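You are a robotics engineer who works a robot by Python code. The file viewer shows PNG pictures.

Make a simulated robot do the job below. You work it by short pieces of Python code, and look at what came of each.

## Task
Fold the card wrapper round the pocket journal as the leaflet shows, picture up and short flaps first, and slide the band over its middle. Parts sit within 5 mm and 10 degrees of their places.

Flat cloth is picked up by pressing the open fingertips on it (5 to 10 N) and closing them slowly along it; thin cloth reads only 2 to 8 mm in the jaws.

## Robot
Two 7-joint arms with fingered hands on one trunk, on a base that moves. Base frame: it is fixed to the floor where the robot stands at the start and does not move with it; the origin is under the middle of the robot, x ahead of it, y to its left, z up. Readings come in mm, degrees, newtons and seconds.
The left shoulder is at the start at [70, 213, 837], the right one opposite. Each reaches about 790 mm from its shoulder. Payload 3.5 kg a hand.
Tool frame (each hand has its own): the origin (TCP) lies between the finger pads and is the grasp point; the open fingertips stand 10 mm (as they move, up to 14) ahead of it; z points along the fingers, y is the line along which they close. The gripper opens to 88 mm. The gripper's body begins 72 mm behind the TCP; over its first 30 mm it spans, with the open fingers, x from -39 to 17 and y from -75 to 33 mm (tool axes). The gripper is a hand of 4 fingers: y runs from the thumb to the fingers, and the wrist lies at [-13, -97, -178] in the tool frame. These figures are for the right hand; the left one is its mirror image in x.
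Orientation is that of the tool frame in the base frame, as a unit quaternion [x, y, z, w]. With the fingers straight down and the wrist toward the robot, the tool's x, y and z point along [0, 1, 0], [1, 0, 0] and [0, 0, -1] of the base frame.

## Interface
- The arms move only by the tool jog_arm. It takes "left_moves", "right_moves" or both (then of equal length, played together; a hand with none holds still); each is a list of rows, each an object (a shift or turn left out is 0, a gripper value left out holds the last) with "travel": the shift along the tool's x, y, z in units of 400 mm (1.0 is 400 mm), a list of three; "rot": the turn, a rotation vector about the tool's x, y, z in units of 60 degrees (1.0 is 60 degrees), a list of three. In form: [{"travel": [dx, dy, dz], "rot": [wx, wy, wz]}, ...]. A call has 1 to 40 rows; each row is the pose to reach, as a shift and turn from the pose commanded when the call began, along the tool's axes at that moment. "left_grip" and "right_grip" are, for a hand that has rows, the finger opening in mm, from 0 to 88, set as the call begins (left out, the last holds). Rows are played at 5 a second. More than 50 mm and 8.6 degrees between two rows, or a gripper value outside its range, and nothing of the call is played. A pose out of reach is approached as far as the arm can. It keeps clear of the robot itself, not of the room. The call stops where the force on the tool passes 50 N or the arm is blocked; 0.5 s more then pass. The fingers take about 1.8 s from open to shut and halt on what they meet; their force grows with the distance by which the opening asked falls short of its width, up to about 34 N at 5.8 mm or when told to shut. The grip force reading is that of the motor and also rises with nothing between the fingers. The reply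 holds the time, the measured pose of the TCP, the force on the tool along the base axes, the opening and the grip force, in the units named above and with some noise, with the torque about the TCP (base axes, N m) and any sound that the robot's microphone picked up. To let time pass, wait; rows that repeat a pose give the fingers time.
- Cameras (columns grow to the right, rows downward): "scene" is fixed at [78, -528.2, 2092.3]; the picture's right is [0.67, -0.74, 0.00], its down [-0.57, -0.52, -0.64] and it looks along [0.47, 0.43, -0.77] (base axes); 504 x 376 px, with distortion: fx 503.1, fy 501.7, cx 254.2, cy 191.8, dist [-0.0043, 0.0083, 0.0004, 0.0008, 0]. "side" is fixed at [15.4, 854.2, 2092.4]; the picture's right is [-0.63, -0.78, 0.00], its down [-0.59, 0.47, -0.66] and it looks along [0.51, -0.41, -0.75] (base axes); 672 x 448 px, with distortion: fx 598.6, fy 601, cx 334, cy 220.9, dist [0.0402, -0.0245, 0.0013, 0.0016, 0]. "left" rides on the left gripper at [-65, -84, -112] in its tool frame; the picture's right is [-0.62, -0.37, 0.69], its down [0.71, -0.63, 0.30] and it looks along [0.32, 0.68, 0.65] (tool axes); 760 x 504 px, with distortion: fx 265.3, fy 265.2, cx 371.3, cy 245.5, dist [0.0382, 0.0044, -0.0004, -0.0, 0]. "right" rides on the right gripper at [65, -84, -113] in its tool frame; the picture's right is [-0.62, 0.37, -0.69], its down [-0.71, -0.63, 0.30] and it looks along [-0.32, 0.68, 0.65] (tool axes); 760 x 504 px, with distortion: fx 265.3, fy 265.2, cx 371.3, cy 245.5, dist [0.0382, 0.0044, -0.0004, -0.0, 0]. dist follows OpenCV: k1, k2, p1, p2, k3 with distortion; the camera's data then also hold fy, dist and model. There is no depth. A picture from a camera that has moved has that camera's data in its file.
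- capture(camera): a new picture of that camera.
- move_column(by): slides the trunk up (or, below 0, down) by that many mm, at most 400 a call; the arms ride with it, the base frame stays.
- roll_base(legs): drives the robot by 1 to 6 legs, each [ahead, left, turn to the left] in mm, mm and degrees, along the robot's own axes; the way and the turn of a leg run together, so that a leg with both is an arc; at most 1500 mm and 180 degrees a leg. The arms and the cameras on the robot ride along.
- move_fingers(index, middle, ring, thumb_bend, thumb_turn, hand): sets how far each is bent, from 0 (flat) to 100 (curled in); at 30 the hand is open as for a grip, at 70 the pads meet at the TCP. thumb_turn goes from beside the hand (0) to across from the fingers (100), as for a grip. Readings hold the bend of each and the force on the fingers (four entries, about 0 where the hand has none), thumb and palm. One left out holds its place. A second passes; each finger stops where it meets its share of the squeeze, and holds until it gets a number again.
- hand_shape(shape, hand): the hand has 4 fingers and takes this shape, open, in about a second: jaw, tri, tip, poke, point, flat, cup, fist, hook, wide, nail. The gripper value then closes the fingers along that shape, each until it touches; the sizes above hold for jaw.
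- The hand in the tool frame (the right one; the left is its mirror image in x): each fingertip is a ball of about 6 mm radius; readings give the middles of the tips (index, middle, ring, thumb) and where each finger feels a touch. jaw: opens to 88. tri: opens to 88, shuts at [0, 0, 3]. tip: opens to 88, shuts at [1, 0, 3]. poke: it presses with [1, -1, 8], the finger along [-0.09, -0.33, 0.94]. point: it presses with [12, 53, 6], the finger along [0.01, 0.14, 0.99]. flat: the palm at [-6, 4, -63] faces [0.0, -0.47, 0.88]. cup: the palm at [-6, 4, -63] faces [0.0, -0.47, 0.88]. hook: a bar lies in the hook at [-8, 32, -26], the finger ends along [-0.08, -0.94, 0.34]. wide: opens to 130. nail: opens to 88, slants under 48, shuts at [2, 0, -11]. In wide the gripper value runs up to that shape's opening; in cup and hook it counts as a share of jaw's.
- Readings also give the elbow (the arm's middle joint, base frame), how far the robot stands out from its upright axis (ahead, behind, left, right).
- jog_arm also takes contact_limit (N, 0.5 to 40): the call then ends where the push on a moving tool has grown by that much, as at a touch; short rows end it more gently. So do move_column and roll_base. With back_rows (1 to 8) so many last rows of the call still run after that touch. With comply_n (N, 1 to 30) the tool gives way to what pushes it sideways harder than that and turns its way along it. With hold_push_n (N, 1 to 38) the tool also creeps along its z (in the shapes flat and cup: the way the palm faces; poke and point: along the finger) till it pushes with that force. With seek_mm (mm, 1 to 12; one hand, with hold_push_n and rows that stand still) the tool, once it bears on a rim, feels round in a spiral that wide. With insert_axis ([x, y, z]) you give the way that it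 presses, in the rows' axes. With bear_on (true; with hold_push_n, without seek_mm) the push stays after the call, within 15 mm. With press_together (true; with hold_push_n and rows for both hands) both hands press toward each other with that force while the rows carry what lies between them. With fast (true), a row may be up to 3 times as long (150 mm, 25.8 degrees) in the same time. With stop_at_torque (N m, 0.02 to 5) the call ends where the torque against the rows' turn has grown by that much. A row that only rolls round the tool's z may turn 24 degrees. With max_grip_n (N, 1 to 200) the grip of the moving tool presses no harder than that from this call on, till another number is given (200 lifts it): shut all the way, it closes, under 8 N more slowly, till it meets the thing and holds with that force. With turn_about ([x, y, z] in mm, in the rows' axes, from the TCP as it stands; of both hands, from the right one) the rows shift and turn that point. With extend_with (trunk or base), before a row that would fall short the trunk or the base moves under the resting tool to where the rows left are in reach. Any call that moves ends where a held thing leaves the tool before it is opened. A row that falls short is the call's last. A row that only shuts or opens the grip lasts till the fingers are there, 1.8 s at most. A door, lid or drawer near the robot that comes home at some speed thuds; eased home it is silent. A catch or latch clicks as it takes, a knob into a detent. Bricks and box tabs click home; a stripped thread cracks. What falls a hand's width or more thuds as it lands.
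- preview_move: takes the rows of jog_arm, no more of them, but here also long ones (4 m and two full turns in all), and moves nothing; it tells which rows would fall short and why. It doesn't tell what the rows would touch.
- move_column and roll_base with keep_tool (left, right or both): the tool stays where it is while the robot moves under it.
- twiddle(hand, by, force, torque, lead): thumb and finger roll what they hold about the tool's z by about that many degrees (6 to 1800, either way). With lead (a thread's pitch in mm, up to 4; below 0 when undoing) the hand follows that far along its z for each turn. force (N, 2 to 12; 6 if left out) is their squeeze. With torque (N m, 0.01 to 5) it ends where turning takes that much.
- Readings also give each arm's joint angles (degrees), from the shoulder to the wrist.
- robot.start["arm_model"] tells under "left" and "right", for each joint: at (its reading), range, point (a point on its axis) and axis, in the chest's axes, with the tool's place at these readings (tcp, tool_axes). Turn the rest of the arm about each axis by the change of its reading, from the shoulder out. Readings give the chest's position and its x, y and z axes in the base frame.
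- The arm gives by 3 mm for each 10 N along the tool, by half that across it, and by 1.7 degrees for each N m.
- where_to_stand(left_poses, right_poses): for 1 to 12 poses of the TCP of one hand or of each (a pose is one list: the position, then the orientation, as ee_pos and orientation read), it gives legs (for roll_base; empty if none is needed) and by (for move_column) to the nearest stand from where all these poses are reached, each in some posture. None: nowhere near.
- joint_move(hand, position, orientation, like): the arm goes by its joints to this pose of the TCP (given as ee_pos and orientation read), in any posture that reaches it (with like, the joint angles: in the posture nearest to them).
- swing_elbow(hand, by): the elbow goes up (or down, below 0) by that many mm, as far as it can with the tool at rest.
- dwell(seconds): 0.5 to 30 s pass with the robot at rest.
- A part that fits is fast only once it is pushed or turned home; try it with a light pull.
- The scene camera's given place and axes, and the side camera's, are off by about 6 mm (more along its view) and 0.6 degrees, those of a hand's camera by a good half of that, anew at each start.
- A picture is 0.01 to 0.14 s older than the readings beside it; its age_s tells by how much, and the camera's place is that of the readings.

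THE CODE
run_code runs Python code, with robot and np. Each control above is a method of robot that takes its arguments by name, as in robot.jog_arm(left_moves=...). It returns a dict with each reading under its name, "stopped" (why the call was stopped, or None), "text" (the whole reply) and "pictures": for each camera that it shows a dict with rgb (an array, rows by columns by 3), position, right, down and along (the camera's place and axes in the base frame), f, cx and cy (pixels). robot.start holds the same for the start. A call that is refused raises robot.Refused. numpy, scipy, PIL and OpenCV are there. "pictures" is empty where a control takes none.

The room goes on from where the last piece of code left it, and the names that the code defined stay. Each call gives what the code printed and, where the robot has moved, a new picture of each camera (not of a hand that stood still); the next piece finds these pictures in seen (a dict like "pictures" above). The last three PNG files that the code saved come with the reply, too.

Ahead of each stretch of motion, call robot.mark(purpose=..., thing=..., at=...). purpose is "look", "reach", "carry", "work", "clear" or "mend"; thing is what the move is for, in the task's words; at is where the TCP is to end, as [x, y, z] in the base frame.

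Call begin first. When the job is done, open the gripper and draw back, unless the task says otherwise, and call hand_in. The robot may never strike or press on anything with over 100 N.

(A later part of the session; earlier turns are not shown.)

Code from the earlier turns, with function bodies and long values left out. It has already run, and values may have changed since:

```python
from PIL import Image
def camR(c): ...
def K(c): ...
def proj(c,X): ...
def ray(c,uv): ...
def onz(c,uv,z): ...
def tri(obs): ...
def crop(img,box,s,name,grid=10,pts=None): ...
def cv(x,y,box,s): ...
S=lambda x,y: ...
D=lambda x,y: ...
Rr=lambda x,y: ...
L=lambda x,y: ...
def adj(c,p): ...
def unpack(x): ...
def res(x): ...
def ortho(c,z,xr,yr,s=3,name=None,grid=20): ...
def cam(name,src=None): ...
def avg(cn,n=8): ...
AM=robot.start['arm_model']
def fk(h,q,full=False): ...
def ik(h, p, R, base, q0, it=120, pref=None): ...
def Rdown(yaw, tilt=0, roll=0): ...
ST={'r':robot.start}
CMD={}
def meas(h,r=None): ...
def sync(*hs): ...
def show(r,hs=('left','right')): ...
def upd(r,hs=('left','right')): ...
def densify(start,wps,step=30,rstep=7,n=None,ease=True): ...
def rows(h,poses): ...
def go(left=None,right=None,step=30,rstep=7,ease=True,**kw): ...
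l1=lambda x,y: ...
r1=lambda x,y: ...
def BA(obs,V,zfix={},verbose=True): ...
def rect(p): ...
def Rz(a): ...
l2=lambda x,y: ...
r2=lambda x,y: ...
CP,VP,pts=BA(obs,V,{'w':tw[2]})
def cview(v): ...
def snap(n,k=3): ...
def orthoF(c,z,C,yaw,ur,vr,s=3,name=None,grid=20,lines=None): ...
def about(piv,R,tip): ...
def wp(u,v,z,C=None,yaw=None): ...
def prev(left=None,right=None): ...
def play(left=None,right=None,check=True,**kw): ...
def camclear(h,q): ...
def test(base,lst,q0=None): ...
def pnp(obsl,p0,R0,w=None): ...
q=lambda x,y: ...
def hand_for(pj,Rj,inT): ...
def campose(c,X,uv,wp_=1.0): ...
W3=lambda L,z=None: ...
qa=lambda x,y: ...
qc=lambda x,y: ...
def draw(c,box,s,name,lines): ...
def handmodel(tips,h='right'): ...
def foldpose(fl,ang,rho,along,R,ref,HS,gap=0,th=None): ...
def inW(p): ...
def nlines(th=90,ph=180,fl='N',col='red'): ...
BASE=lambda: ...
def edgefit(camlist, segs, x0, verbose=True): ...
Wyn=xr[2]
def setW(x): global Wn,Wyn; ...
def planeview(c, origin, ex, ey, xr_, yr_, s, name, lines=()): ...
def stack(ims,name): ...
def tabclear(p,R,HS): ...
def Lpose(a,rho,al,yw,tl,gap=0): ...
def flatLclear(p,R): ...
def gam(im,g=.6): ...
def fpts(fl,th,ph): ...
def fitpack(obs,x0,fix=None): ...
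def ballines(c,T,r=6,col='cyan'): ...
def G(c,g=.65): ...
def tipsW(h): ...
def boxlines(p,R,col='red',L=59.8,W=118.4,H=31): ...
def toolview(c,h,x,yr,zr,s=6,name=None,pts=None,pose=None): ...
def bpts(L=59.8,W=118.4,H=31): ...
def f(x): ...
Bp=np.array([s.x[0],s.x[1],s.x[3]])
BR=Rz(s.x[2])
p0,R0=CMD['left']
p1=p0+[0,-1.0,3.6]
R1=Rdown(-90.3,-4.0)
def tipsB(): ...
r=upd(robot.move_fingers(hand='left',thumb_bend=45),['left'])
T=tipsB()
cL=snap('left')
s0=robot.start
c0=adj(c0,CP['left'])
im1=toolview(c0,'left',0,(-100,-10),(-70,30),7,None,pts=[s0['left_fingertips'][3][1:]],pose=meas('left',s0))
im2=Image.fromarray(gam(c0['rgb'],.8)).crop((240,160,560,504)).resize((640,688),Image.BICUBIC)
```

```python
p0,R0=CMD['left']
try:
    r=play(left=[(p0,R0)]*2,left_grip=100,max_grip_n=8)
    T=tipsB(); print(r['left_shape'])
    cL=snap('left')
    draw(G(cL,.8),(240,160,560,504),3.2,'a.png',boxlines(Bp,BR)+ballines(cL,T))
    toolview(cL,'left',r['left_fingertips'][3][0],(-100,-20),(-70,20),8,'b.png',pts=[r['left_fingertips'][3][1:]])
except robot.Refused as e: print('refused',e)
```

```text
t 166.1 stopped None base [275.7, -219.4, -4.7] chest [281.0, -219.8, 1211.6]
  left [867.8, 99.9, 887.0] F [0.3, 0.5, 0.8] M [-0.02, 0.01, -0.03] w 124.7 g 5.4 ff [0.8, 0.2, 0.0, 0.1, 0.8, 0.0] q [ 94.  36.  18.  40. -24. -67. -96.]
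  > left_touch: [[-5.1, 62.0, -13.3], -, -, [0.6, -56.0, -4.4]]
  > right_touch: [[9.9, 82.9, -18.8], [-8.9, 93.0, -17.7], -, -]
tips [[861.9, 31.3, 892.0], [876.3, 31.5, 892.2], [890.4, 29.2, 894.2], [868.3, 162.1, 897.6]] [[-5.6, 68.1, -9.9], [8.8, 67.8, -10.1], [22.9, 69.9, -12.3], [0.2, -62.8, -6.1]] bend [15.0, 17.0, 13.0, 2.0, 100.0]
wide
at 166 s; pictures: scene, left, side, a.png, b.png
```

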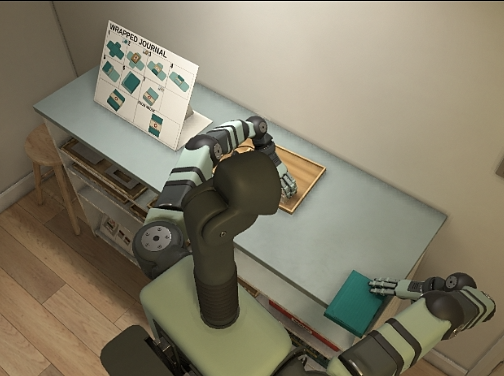

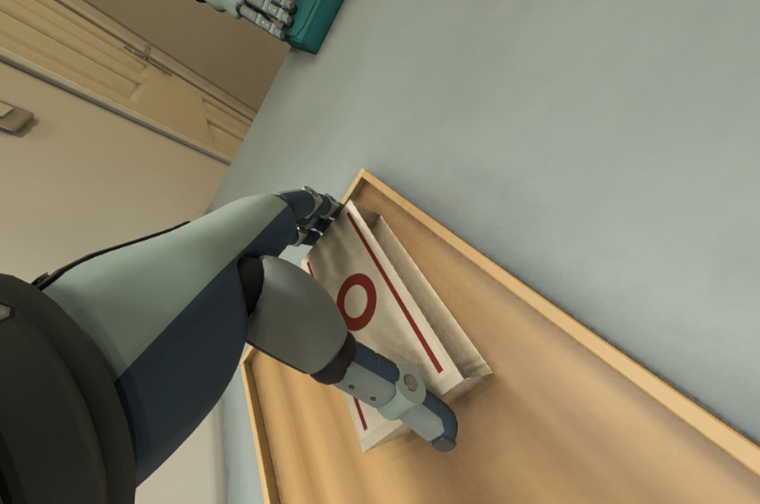

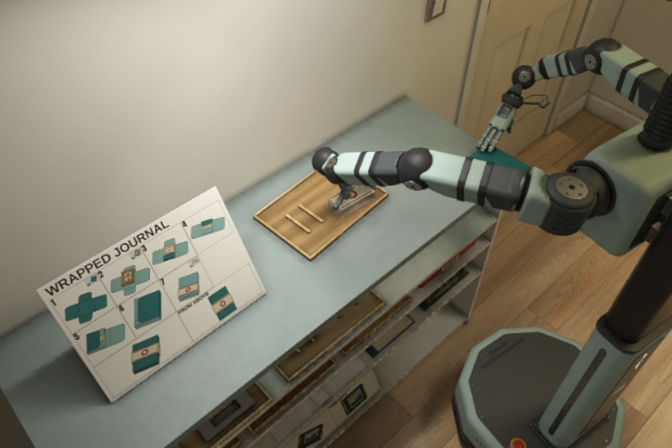

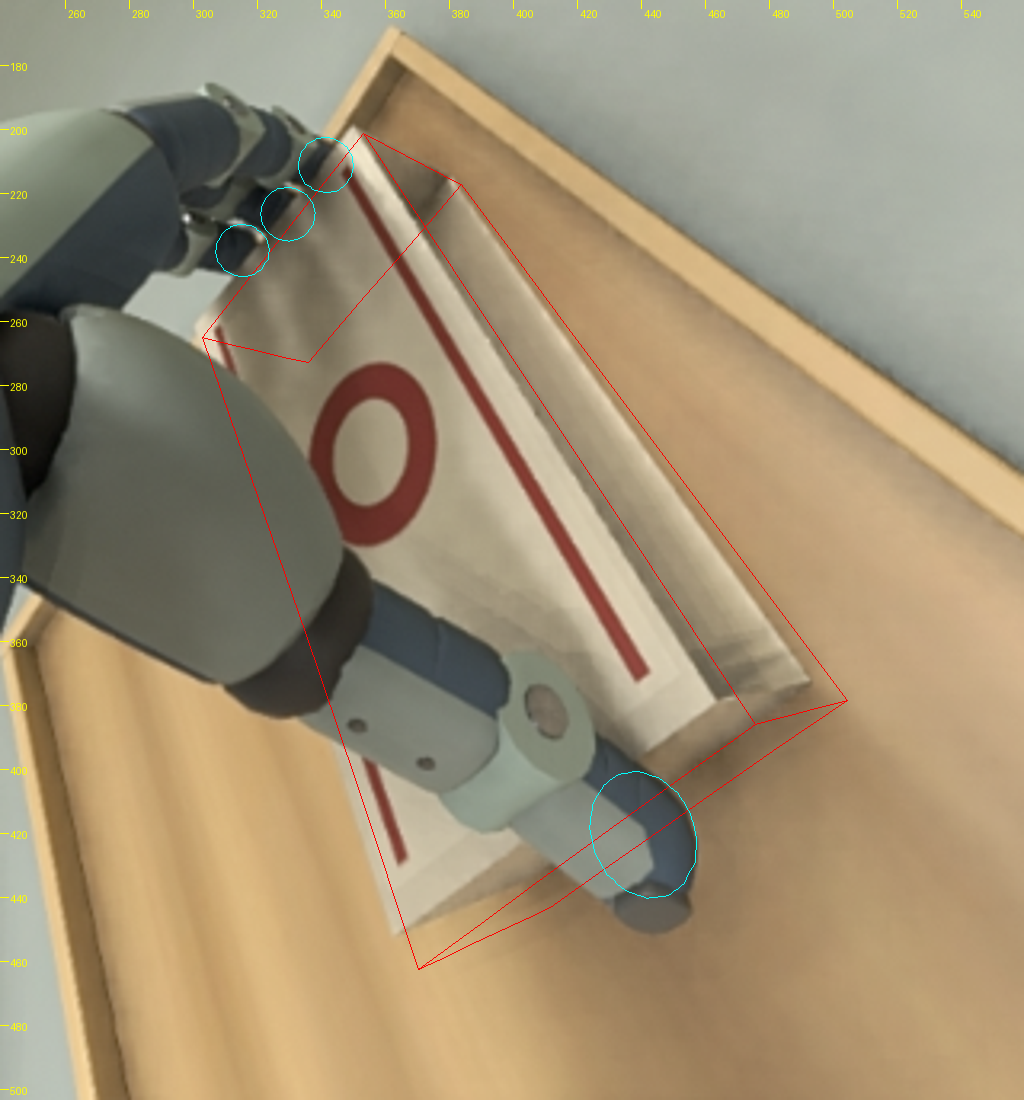

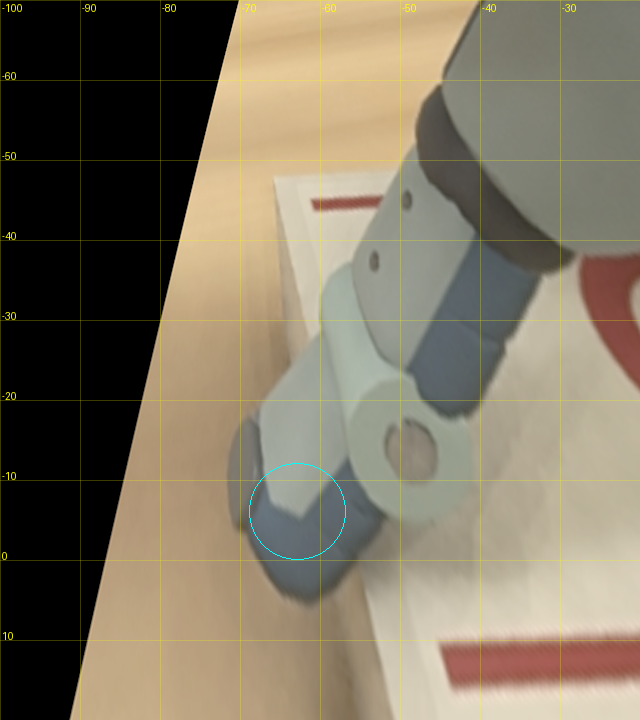

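```python
r=upd(robot.dwell(seconds=0.5),['left']); T=tipsB()
cL=snap('left')
toolview(cL,'left',r['left_fingertips'][3][0],(-100,-20),(-70,20),8,'b.png',pts=[r['left_fingertips'][3][1:]])
```

```text
t 166.6 stopped None base [275.7, -219.3, -4.7] chest [280.9, -219.8, 1211.6]
  left [867.8, 100.2, 887.3] F [-1.5, 0.0, 1.7] M [0.01, 0.0, 0.04] w 123.5 g 5.8 ff [1.0, 0.5, 0.2, 0.0, 1.7, 0.0] q [ 94.  36.  18.  40. -24. -67. -96.]
  > left_touch: [[-5.1, 62.0, -14.4], [9.3, 62.8, -8.9], -, [-0.2, -55.5, -4.6]]
  > right_touch: [[10.6, 82.4, -17.8], [-7.5, 93.1, -18.3], -, -]
tips [[861.9, 31.6, 892.3], [876.2, 31.6, 891.5], [890.8, 32.1, 892.7], [866.6, 161.5, 897.1]] [[-5.6, 68.1, -9.9], [8.7, 68.1, -9.1], [23.3, 67.4, -10.3], [-1.4, -61.8, -5.4]] bend [15.0, 18.0, 15.0, 5.0, 100.0]
at 167 s; pictures: scene, side, b.png
```

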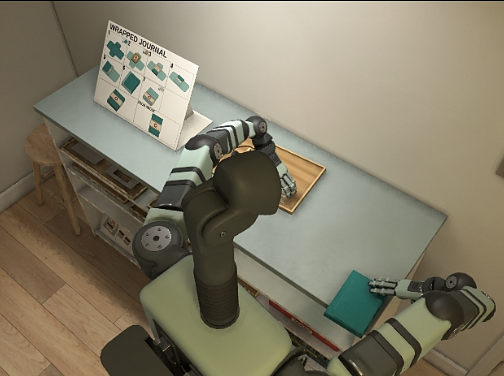

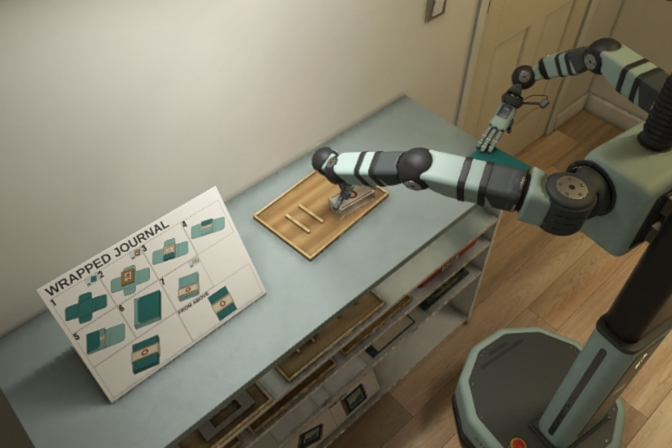

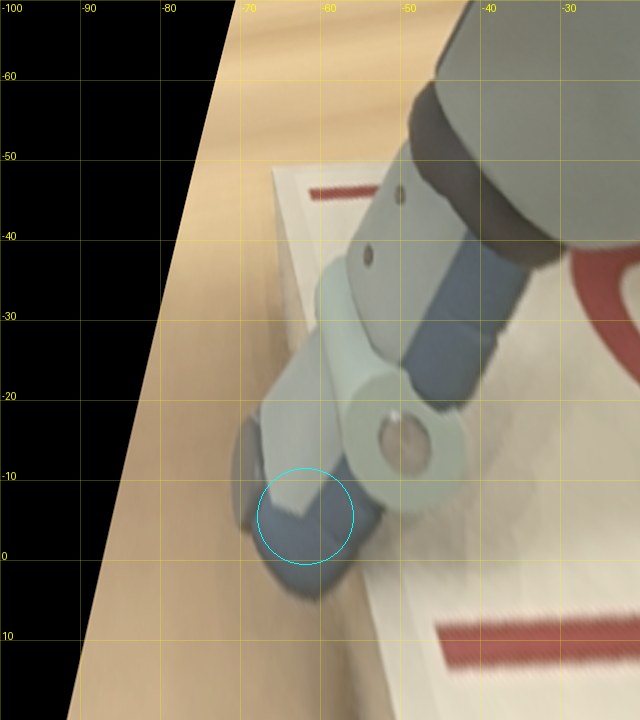

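```python
p0,R0=CMD['left']
p1=np.array([869.0,101.2,881.3]); R1=Rdown(-90.3,0.2)
ps=[(p0,R0)]*2+densify((p0,R0),[(p1,R1)],n=4)+[(p1,R1)]
r=play(left=ps,left_grip=130,max_grip_n=12); T=tipsB()
cL=snap('left')
draw(G(cL,.8),(240,160,560,504),3.2,'a.png',boxlines(Bp,BR)+ballines(cL,T))
toolview(cL,'left',r['left_fingertips'][3][0],(-100,-20),(-70,20),8,'b.png',pts=[r['left_fingertips'][3][1:]])
```

```text
t 168.9 stopped None base [275.7, -219.3, -4.7] chest [281.0, -219.5, 1211.6]
  left [868.2, 100.9, 882.6] F [0.9, -0.8, 0.1] M [0.05, 0.0, 0.03] w 129.2 g 0.1 ff [0.0, 0.0, 0.0, 0.0, 0.7, 0.1] q [ 88.  37.  27.  33. -23. -73. -98.]
  > left_touch: [-, -, -, [0.2, -56.1, -15.1]]
  > right_touch: [[9.5, 82.1, -17.9], [-8.3, 92.6, -18.3], -, -]
tips [[861.5, 30.4, 895.6], [876.9, 30.6, 893.2], [891.1, 28.9, 896.5], [868.4, 171.1, 895.6]] [[-6.3, 70.6, -12.7], [9.1, 70.3, -10.3], [23.3, 71.9, -13.7], [-0.2, -70.1, -13.3]] bend [13.0, 15.0, 11.0, 0.0, 100.0]
at 169 s; pictures: scene, left, side, a.png, b.png
```

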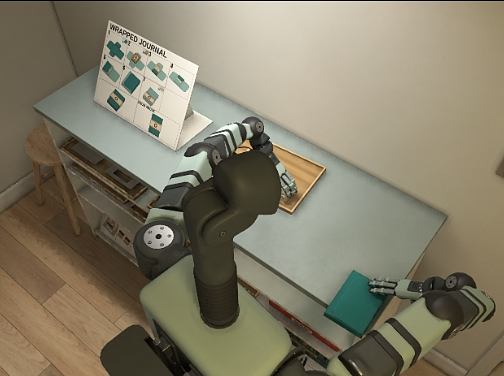

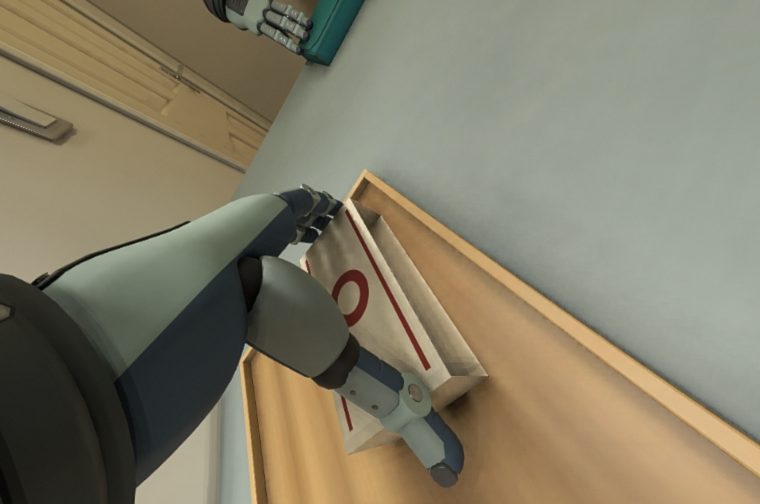

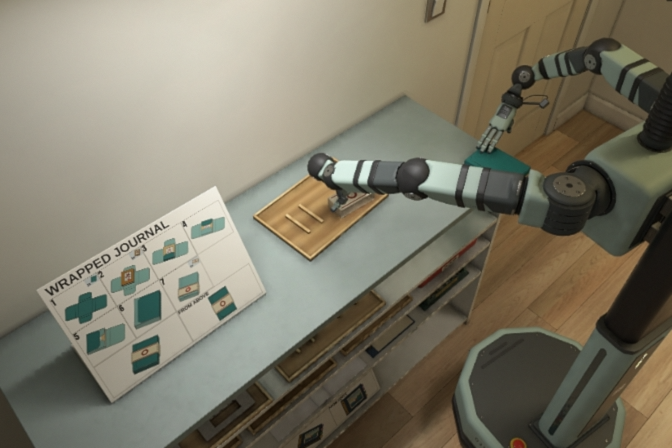

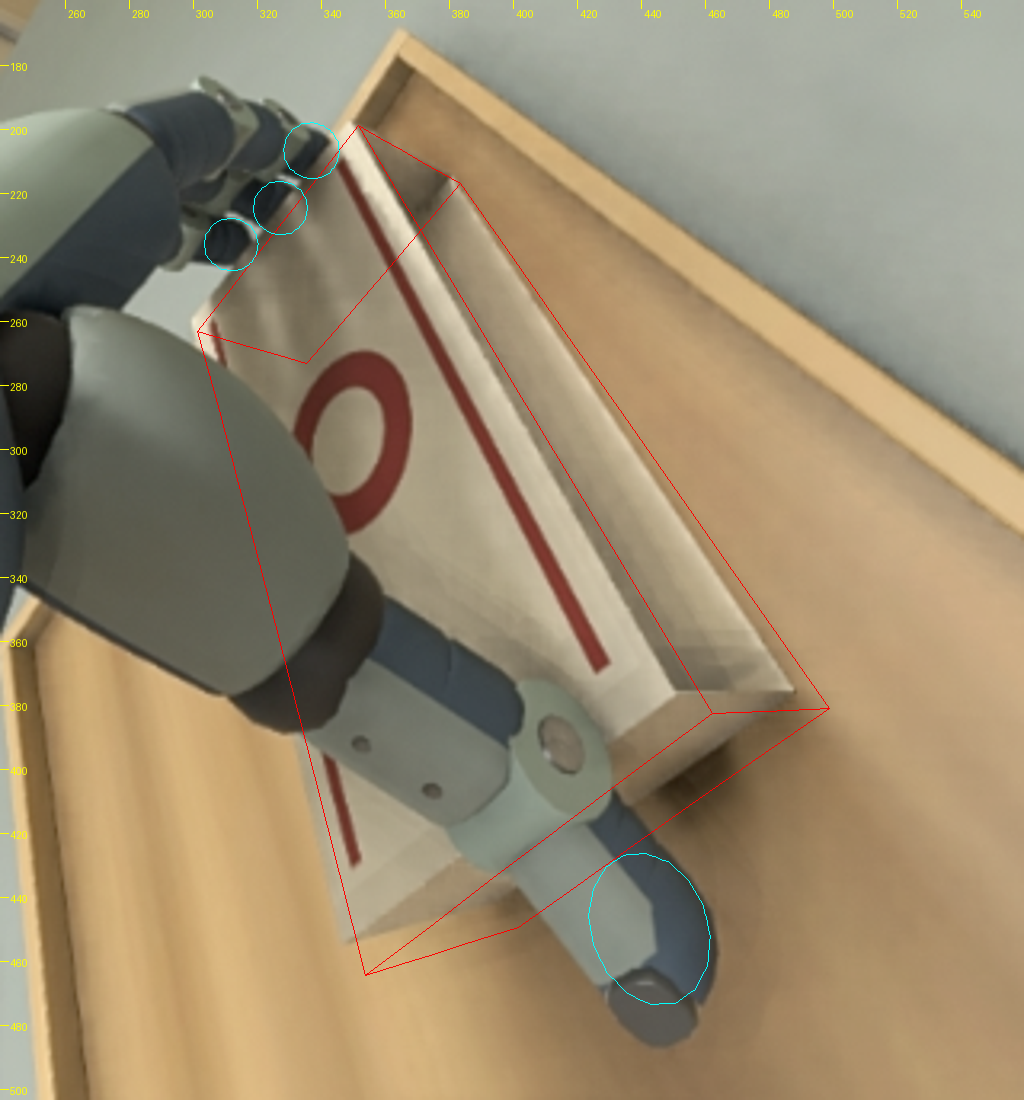

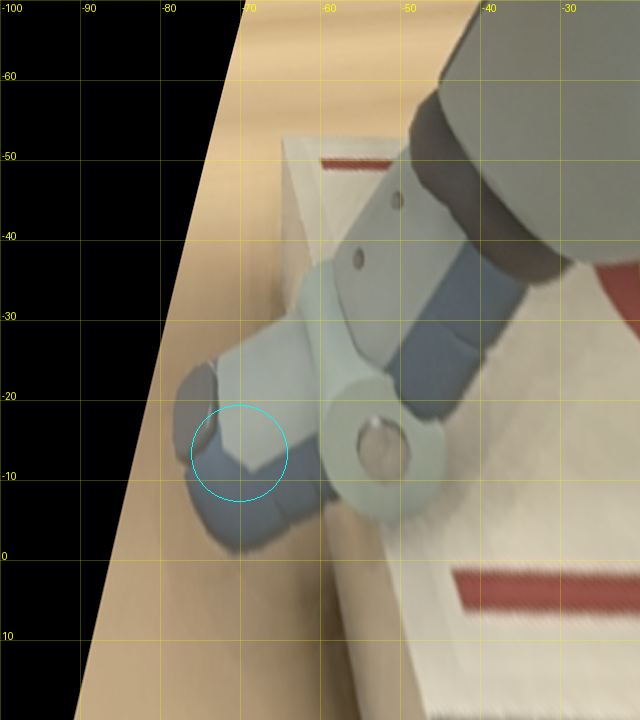

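```python
p0,R0=CMD['left']
r=play(left=[(p0,R0)]*8,left_grip=100,max_grip_n=12); T=tipsB()
cL=snap('left')
draw(G(cL,.8),(240,160,560,504),3.2,'a.png',boxlines(Bp,BR)+ballines(cL,T))
toolview(cL,'left',r['left_fingertips'][3][0],(-100,-20),(-70,20),8,'b.png',pts=[r['left_fingertips'][3][1:]])
```

```text
t 170.9 stopped None base [275.7, -219.3, -4.7] chest [280.3, -219.8, 1212.8]
  left [869.4, 100.7, 883.4] F [0.1, -0.4, 4.5] M [0.1, -0.01, 0.01] w 121.5 g 4.9 ff [2.2, 0.4, 2.5, 0.1, 5.6, 0.1] q [ 88.  37.  27.  33. -23. -73. -98.]
  > left_touch: [[-5.7, 58.3, -13.1], [9.2, 57.2, -4.3], [23.1, 58.3, -12.9], [0.1, -60.2, -13.3]]
  > right_touch: [[9.5, 81.8, -18.0], [-10.0, 92.5, -18.0], -, -]
tips [[864.8, 37.1, 890.4], [878.0, 36.9, 888.9], [891.5, 38.3, 889.9], [868.7, 169.7, 894.0]] [[-4.2, 63.6, -7.1], [9.0, 63.7, -5.6], [22.5, 62.3, -6.6], [-1.1, -69.0, -10.5]] bend [19.0, 21.0, 20.0, 0.0, 100.0]
at 171 s; pictures: scene, left, side, a.png, b.png
```

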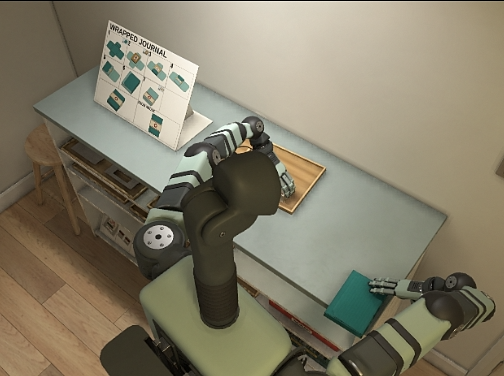

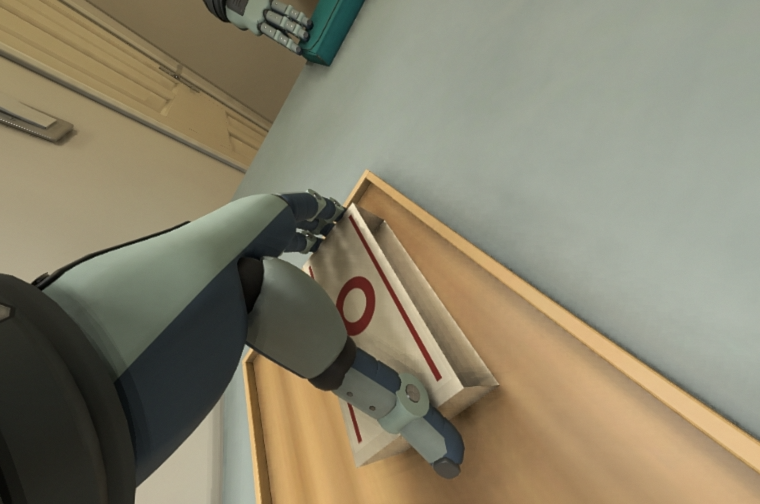

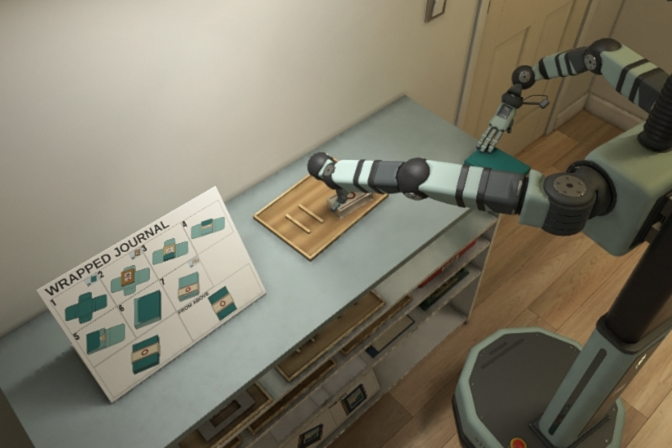

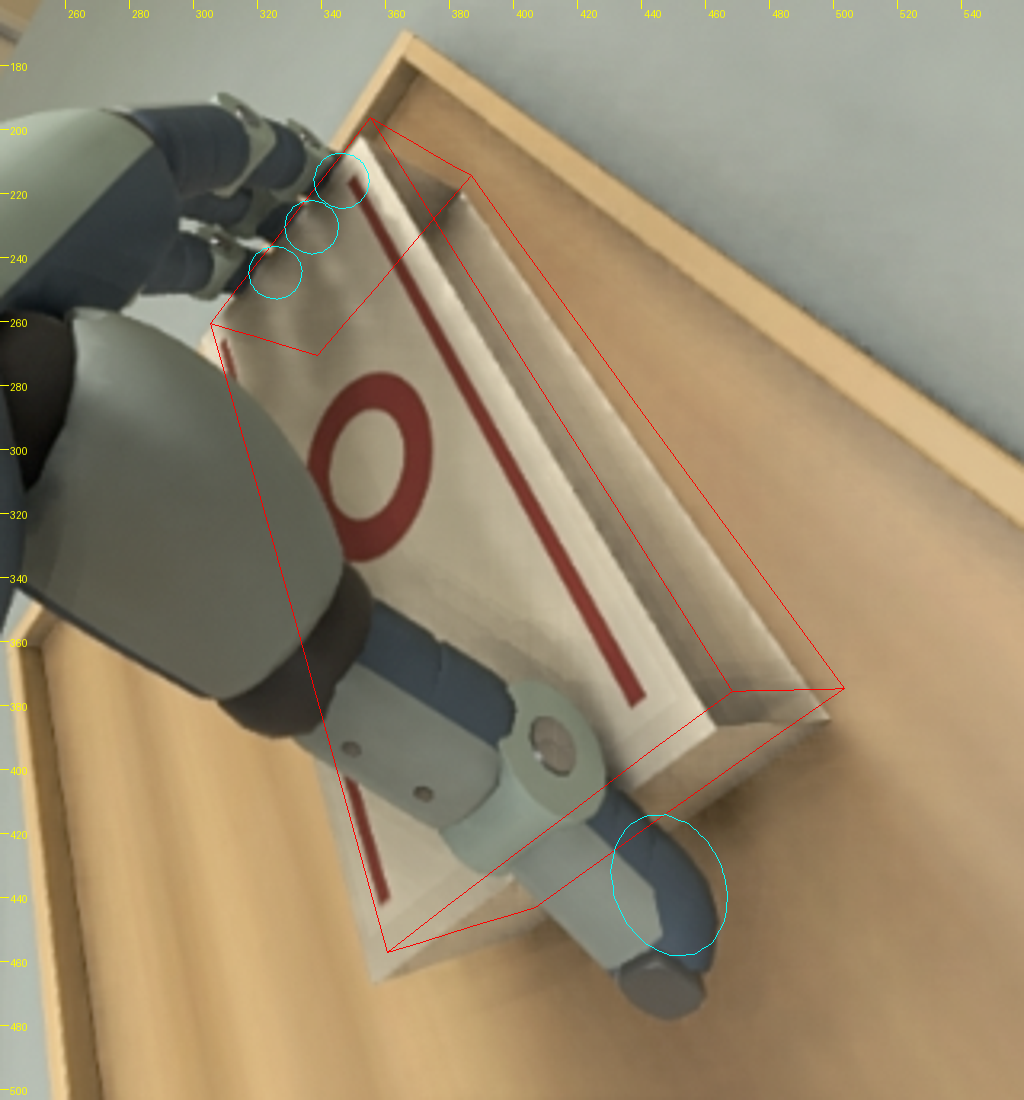

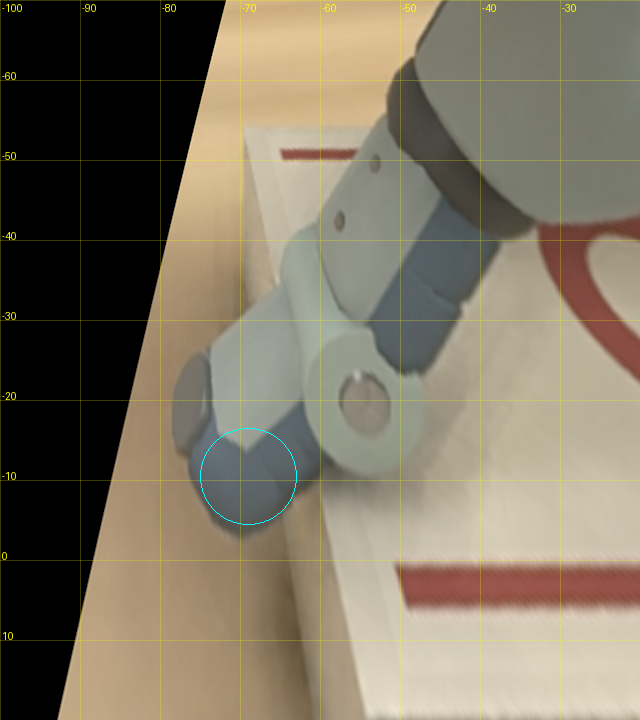

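```python
p0,R0=CMD['left']
for dz in (2.5,5,7.5):
    r=play(left=[(p0+[0,0,dz],R0)]*3); T=tipsB(); print(r['left_mean force'] if 'left_mean force' in r else '')
    if r['stopped'] or r['left_width']<114 or r['left_finger forces'][4]<1.5: break
cL=snap('left')
draw(G(cL,.8),(240,160,560,504),3.2,'a.png',boxlines(Bp,BR)+ballines(cL,T))
toolview(cL,'left',r['left_fingertips'][3][0],(-100,-20),(-70,20),8,'b.png',pts=[r['left_fingertips'][3][1:]])
```

```text
t 172.0 stopped None base [275.7, -219.3, -4.7] chest [280.8, -219.7, 1212.8]
  left [869.9, 100.8, 885.1] F [-0.9, 0.2, 2.1] M [0.08, -0.01, 0.03] w 122.0 g 5.1 ff [0.6, 0.0, 1.6, 0.0, 2.6, 0.0] q [ 88.  37.  27.  33. -23. -73. -98.]
  > left_touch: [[-4.6, 57.3, -11.5], -, [24.0, 56.0, -11.5], [0.3, -61.7, -12.4]]
  > right_touch: [[10.0, 81.5, -17.7], [-8.7, 93.2, -17.9], -, -]
tips [[864.4, 37.9, 892.3], [878.1, 38.8, 890.4], [892.0, 39.1, 890.6], [868.9, 170.3, 896.5]] [[-5.0, 62.9, -7.2], [8.7, 61.9, -5.3], [22.6, 61.5, -5.5], [-1.6, -69.5, -11.4]] bend [21.0, 22.0, 21.0, 0.0, 100.0]
[0.21, -0.19, 1.85]
t 173.1 stopped None base [275.7, -219.3, -4.7] chest [279.4, -220.0, 1213.2]
  left [868.1, 101.5, 887.0] F [0.5, -0.2, 1.4] M [0.1, -0.01, -0.03] w 119.1 g 5.6 ff [0.7, 0.1, 2.2, 0.0, 2.7, 0.1] q [ 89.  37.  26.  34. -23. -73. -98.]
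  > left_touch: [[-4.5, 55.0, -9.2], -, [24.2, 54.8, -9.9], [0.2, -64.8, -9.8]]
  > right_touch: [[9.3, 81.7, -18.5], [-9.2, 92.9, -18.0], -, -]
tips [[862.4, 39.0, 892.0], [876.5, 40.1, 892.3], [891.7, 42.4, 891.6], [867.6, 169.4, 897.2]] [[-5.2, 62.6, -4.9], [8.9, 61.3, -5.2], [24.1, 58.9, -4.5], [-1.0, -67.9, -10.3]] bend [21.0, 23.0, 23.0, 0.0, 100.0]
[0.13, 0.05, 1.2]
t 174.2 stopped None base [275.7, -219.3, -4.7] chest [279.4, -220.1, 1213.2]
  left [868.4, 101.6, 889.9] F [0.2, 0.7, 1.7] M [0.13, -0.01, -0.01] w 117.3 g 5.0 ff [1.3, 0.0, 1.1, 0.0, 2.5, 0.1] q [ 90.  37.  26.  34. -23. -73. -98.]
  > left_touch: [[-5.5, 54.9, -10.3], -, [23.1, 53.8, -8.3], [-1.1, -64.5, -7.3]]
  > right_touch: [[10.3, 82.2, -17.6], [-8.8, 93.3, -18.0], -, -]
tips [[862.7, 41.8, 894.9], [876.0, 39.7, 893.5], [891.4, 42.2, 895.3], [868.0, 166.6, 896.6]] [[-5.2, 59.9, -4.9], [8.1, 61.8, -3.5], [23.5, 59.2, -5.3], [-0.9, -65.0, -6.8]] bend [23.0, 23.0, 23.0, 0.0, 100.0]
[0.22, -0.18, 1.12]
at 174 s; pictures: scene, left, side, a.png, b.png
```

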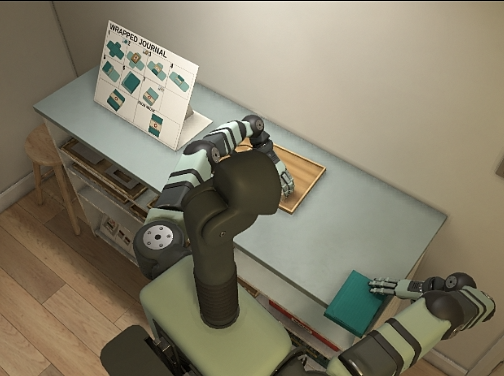

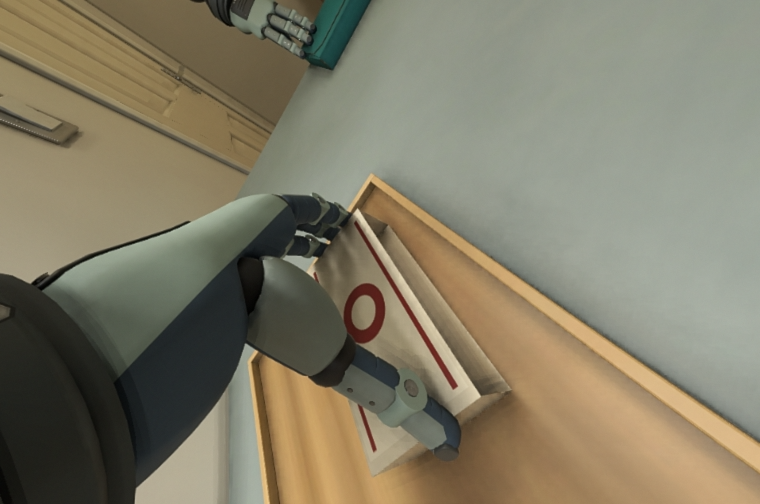

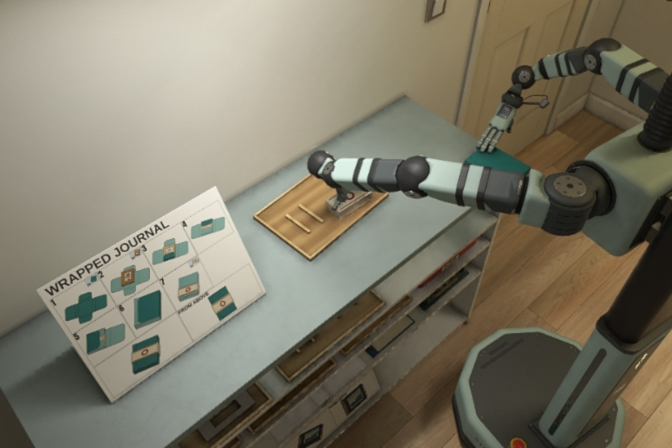

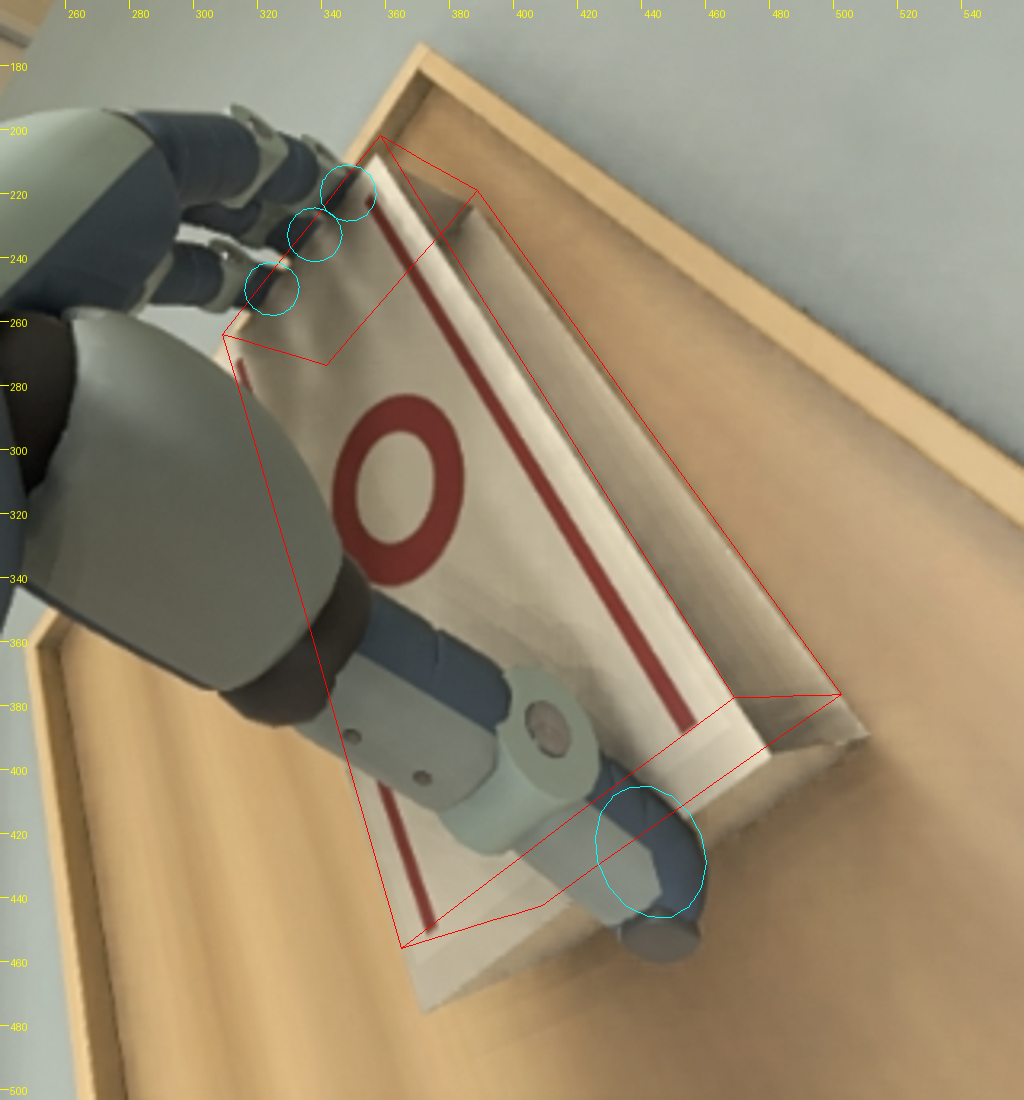

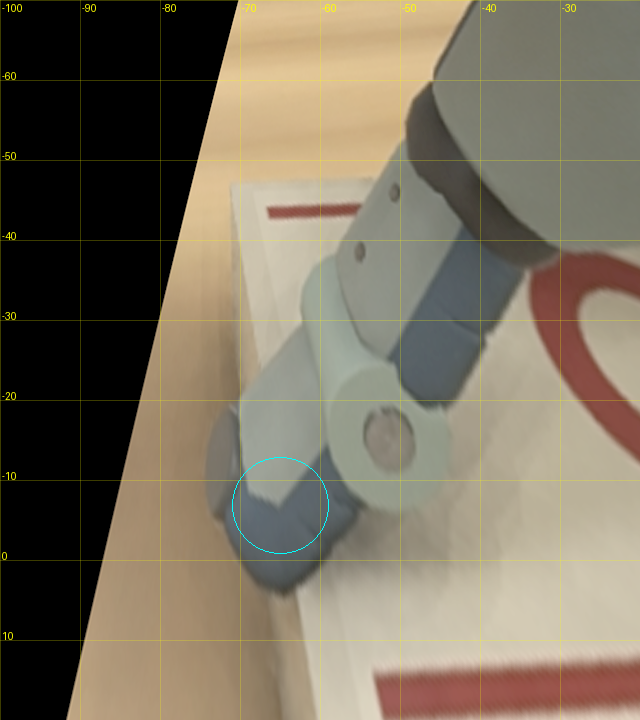

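```python
def Rh(psi,delta=0): return Rdown(psi+180,-(90-delta))
print(Rh(0).round(2))
b=(275.7,-219.3,-4.7,1213)
print(np.array(AM['left']['range']))
def ikm(h,p,R,base,seeds=None,n=10):
    rg=np.array(AM[h]['range']); best=[]
    rs=np.random.RandomState(1)
    for q0 in [ST['r'][h+'_joint angles']]+[rg[:,0]+(rg[:,1]-rg[:,0])*rs.uniform(.15,.85,7) for i in range(n)]:
        q,e,m,el=ik(h,p,R,base,q0,it=60)
        if e<2: best.append((m,q.round(0).tolist(),el.round(0).tolist(),round(camclear(h,q))))
    best.sort(key=lambda a:-a[0]); return best
for psi in (0,-20,-35,-50,-65):
    for nm,p in(('start',wp(-132,30,877)),('end',wp(-58,30,877))):
        R=Rh(psi+Wyn); s=ikm('left',p,R,b,n=5)
        print(psi,nm,'wrist',(p+R@[13,-97,-178]).round(),s[:1])
```

```text
[[-0. -0.  1.]
 [-1.  0. -0.]
 [ 0. -1. -0.]]
[[ -66.  170.]
 [ -23.  147.]
 [-147.  147.]
 [   2.  144.]
 [ -84.   84.]
 [-115.  115.]
 [-172.  172.]]
0 start wrist [ 408. -340.  974.] []
0 end wrist [ 482. -332.  974.] [(np.float64(4.802958918315241), [53.0, -1.0, 68.0, 101.0, -13.0, 110.0, 106.0], [588.0, -64.0, 1030.0], 31)]
-20 start wrist [ 408. -278.  974.] []
-20 end wrist [ 482. -270.  974.] [(np.float64(18.733274313214523), [64.0, 5.0, 56.0, 113.0, -19.0, 96.0, 100.0], [619.0, -30.0, 1068.0], 53)]
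-35 start wrist [ 422. -234.  974.] []
-35 end wrist [ 496. -226.  974.] [(np.float64(25.51588498817445), [73.0, 8.0, 44.0, 118.0, -29.0, 82.0, 93.0], [638.0, -14.0, 1109.0], 74)]
-50 start wrist [ 447. -194.  974.] [(np.float64(18.476259282047224), [13.0, 23.0, 86.0, 126.0, -59.0, 53.0, -5.0], [430.0, 71.0, 937.0], 158)]
-50 end wrist [ 521. -187.  974.] [(np.float64(22.885122720251616), [64.0, 24.0, 53.0, 121.0, -32.0, 61.0, 65.0], [613.0, 65.0, 1077.0], 111)]
-65 start wrist [ 481. -163.  974.] [(np.float64(16.572251544940755), [72.0, 16.0, 34.0, 127.0, -48.0, 55.0, 56.0], [631.0, 32.0, 1101.0], 121)]
-65 end wrist [ 555. -155.  974.] [(np.float64(23.156340700511592), [74.0, 29.0, 50.0, 121.0, -17.0, 43.0, 73.0], [624.0, 88.0, 1121.0], 124)]
at 174 s; pictures: none, as the robot has not moved
```

```python
def Rp(psi,delta=0): return Rdown(psi,90-delta)
print(Rp(0).round(2))
for psi in (0,-15,-30,-45):
    for nm,p in(('start',wp(-132,15,877)),('end',wp(-55,15,877))):
        R=Rp(psi+Wyn); s=ikm('left',p,R,b,n=5)
        print(psi,nm,'wrist',(p+R@[13,-97,-178]).round(),s[:2])
for y in (-150,-50,50):
  for psi in (10,-10,-30):
    p=np.array([645.,y,877]); s=ikm('left',p,Rp(psi),b,n=4); print('pick',y,psi,s[:1])
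```

```text
[[ 0.  0.  1.]
 [ 1.  0.  0.]
 [ 0.  1. -0.]]
0 start wrist [ 407. -329.  780.] [(np.float64(1.0), [-1.0, -21.0, 146.0, 34.0, 70.0, -113.0, 66.0], [369.0, -134.0, 943.0], 142)]
0 end wrist [ 483. -321.  780.] []
-15 start wrist [ 412. -283.  780.] [(np.float64(3.380862882952229), [-16.0, -20.0, 130.0, 54.0, -70.0, -75.0, -157.0], [295.0, -127.0, 948.0], 132), (np.float64(3.3808584433212907), [-16.0, -20.0, 130.0, 54.0, -70.0, -75.0, -157.0], [295.0, -127.0, 948.0], 132)]
-15 end wrist [ 488. -275.  780.] [(np.float64(3.519493210586038), [-4.0, -19.0, 133.0, 48.0, -70.0, -67.0, -154.0], [350.0, -130.0, 942.0], 133), (np.float64(3.519486541949597), [-4.0, -19.0, 133.0, 48.0, -70.0, -67.0, -154.0], [350.0, -130.0, 942.0], 133)]
-30 start wrist [ 428. -239.  780.] [(np.float64(10.481837317345807), [-8.0, -4.0, 110.0, 63.0, -74.0, -57.0, -152.0], [327.0, -55.0, 922.0], 138), (np.float64(10.481535714165034), [-8.0, -4.0, 110.0, 63.0, -74.0, -57.0, -152.0], [327.0, -55.0, 922.0], 138)]
-30 end wrist [ 505. -231.  780.] [(np.float64(11.4991775046837), [2.0, -4.0, 113.0, 57.0, -73.0, -52.0, -145.0], [377.0, -63.0, 922.0], 136), (np.float64(11.497804556359853), [2.0, -4.0, 113.0, 57.0, -73.0, -52.0, -145.0], [377.0, -63.0, 922.0], 136)]
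-45 start wrist [ 455. -201.  780.] [(np.float64(14.369113988286415), [0.0, 8.0, 99.0, 70.0, -70.0, -51.0, -147.0], [368.0, -2.0, 917.0], 138), (np.float64(14.368329729258278), [0.0, 8.0, 99.0, 70.0, -70.0, -51.0, -147.0], [368.0, -2.0, 917.0], 138)]
-45 end wrist [ 532. -194.  780.] [(np.float64(15.55590591377377), [8.0, 6.0, 104.0, 62.0, -68.0, -48.0, -138.0], [410.0, -14.0, 921.0], 134), (np.float64(15.553005020885976), [8.0, 6.0, 104.0, 62.0, -68.0, -48.0, -138.0], [410.0, -14.0, 921.0], 134)]
pick -150 10 [(np.float64(3.5538454329111886), [-15.0, -6.0, 139.0, 70.0, -80.0, -61.0, -150.0], [302.0, -60.0, 926.0], 134)]
pick -150 -10 [(np.float64(7.868445232232617), [-12.0, 13.0, 125.0, 78.0, -76.0, -53.0, -145.0], [320.0, 32.0, 923.0], 136)]
pick -150 -30 [(np.float64(12.275491438582051), [-6.0, 26.0, 118.0, 80.0, -72.0, -53.0, -134.0], [354.0, 92.0, 936.0], 129)]
pick -50 10 [(np.float64(2.0497292485514436), [-18.0, 8.0, 141.0, 79.0, -82.0, -54.0, -143.0], [292.0, 18.0, 926.0], 134)]
pick -50 -10 [(np.float64(5.407731881170548), [-17.0, 23.0, 134.0, 82.0, -79.0, -53.0, -132.0], [307.0, 88.0, 940.0], 128)]
pick -50 -30 [(np.float64(8.48437079720145), [-13.0, 32.0, 132.0, 78.0, -76.0, -59.0, -117.0], [333.0, 128.0, 954.0], 114)]
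pick 50 10 []
pick 50 -10 []
pick 50 -30 []
at 174 s; pictures: none, as the robot has not moved
```

```python
for psi in (-55,-65,-75):
    for nm,p in(('start',wp(-132,38,877)),('end',wp(-52,38,877))):
        R=Rp(psi+Wyn); s=ikm('left',p,R,b,n=4)
        print("R'",psi,nm,'wrist',(p+R@[13,-97,-178]).round(),s[:1])
for y in (-180,-100,-20):
  for psi in (-30,-45):
    p=np.array([645.,y,877]); s=ikm('left',p,Rp(psi),b,n=3); print("R' pick",y,psi,s[:1])
for y in (-180,-80,20,120):
  for psi in (-10,-25):
    p=np.array([640.,y,877]); s=ikm('left',p,Rh(psi),b,n=3); print("R pick",y,psi,s[:1])
for y in (-180,-80,20,120):
  for g in (20,35):
    p=np.array([680.,y,883]); s=ikm('left',p,Rdown(g),b,n=2); print("Q set",y,g,s[:1])
s=ikm('left',np.array([878,100,889.]),Rdown(0),b,n=2); print('Q pick',s[:1])
```

```text
R' -55 start wrist [ 476. -158.  780.] [(np.float64(17.353685529244288), [5.0, 17.0, 95.0, 76.0, -67.0, -51.0, -141.0], [392.0, 42.0, 924.0], 134)]
R' -55 end wrist [ 556. -150.  780.] [(np.float64(18.52296581574538), [12.0, 14.0, 101.0, 66.0, -65.0, -50.0, -130.0], [430.0, 26.0, 927.0], 129)]
R' -65 start wrist [ 503. -141.  780.] [(np.float64(20.111753551442405), [10.0, 20.0, 92.0, 76.0, -64.0, -53.0, -134.0], [418.0, 57.0, 931.0], 129)]
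R' -65 end wrist [ 582. -133.  780.] [(np.float64(21.36271433542771), [16.0, 16.0, 100.0, 64.0, -63.0, -54.0, -122.0], [448.0, 35.0, 934.0], 121)]
R' -75 start wrist [ 532. -130.  780.] [(np.float64(22.77807357436913), [15.0, 22.0, 90.0, 74.0, -61.0, -56.0, -127.0], [440.0, 63.0, 938.0], 122)]
R' -75 end wrist [ 611. -122.  780.] [(np.float64(24.435621680889454), [19.0, 16.0, 100.0, 60.0, -60.0, -61.0, -114.0], [464.0, 34.0, 939.0], 111)]
R' pick -180 -30 [(np.float64(12.825826689500204), [-4.0, 22.0, 114.0, 79.0, -71.0, -52.0, -137.0], [360.0, 75.0, 930.0], 132)]
R' pick -180 -45 [(np.float64(16.376979361884565), [2.0, 29.0, 111.0, 78.0, -68.0, -55.0, -127.0], [389.0, 103.0, 942.0], 123)]
R' pick -100 -30 [(np.float64(10.712218705409839), [-10.0, 30.0, 124.0, 80.0, -73.0, -56.0, -126.0], [343.0, 114.0, 946.0], 123)]
R' pick -100 -45 [(np.float64(13.832602996360336), [-5.0, 34.0, 123.0, 77.0, -70.0, -63.0, -114.0], [366.0, 132.0, 954.0], 109)]
R' pick -20 -30 [(np.float64(7.048881704231107), [-15.0, 32.0, 137.0, 76.0, -77.0, -62.0, -110.0], [328.0, 131.0, 956.0], 108)]
R' pick -20 -45 [(np.float64(3.7413979828684205), [-12.0, 33.0, 143.0, 70.0, -71.0, -75.0, -98.0], [343.0, 135.0, 957.0], 88)]
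R pick -180 -10 []
R pick -180 -25 []
R pick -80 -10 [(np.float64(5.432326669173165), [165.0, 140.0, -61.0, 137.0, -65.0, 43.0, -4.0], [325.0, 161.0, 976.0], 159)]
R pick -80 -25 [(np.float64(6.478629473665762), [89.0, 2.0, 14.0, 138.0, 52.0, 102.0, -153.0], [654.0, -33.0, 1178.0], 122)]
R pick 20 -10 [(np.float64(6.2928059676329156), [88.0, 3.0, -3.0, 138.0, 35.0, 105.0, -149.0], [655.0, -19.0, 1177.0], 125)]
R pick 20 -25 [(np.float64(10.284039187450361), [63.0, 83.0, 37.0, 134.0, -45.0, 23.0, 49.0], [420.0, 275.0, 1169.0], 146)]
R pick 120 -10 [(np.float64(15.95809678847516), [-31.0, 1.0, -127.0, 128.0, 67.0, 24.0, 34.0], [228.0, 29.0, 951.0], 149)]
R pick 120 -25 [(np.float64(22.50420569619591), [123.0, 74.0, -35.0, 121.0, -56.0, 7.0, 67.0], [451.0, 269.0, 1229.0], 152)]
Q set -180 20 [(np.float64(10.624400855491977), [112.0, -12.0, 44.0, 120.0, 68.0, 21.0, 64.0], [623.0, -117.0, 1303.0], 144)]
Q set -180 35 [(np.float64(6.818854617364522), [112.0, -16.0, 45.0, 115.0, 70.0, 9.0, 74.0], [616.0, -135.0, 1300.0], 150)]
Q set -80 20 [(np.float64(11.646065070911533), [115.0, 0.0, 31.0, 132.0, 61.0, 35.0, 59.0], [636.0, -49.0, 1317.0], 136)]
Q set -80 35 [(np.float64(15.580788955024445), [115.0, -5.0, 33.0, 128.0, 64.0, 22.0, 74.0], [632.0, -75.0, 1316.0], 141)]
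Q set 20 20 [(np.float64(7.7916991227072), [120.0, 23.0, 16.0, 136.0, 44.0, 48.0, 29.0], [620.0, 75.0, 1328.0], 142)]
Q set 20 35 [(np.float64(9.766289774205774), [118.0, 11.0, 18.0, 134.0, 53.0, 37.0, 58.0], [633.0, 12.0, 1328.0], 134)]
Q set 120 20 [(np.float64(12.196903684471124), [126.0, 19.0, -25.0, 132.0, -15.0, 44.0, -8.0], [608.0, 75.0, 1352.0], 161)]
Q set 120 35 [(np.float64(12.363628780688828), [128.0, 40.0, 4.0, 132.0, 38.0, 45.0, 18.0], [571.0, 160.0, 1331.0], 149)]
Q pick [(np.float64(54.96604013640733), [115.0, 43.0, 20.0, 88.0, 14.0, 9.0, -40.0], [589.0, 163.0, 1284.0], 160)]
at 174 s; pictures: none, as the robot has not moved
```

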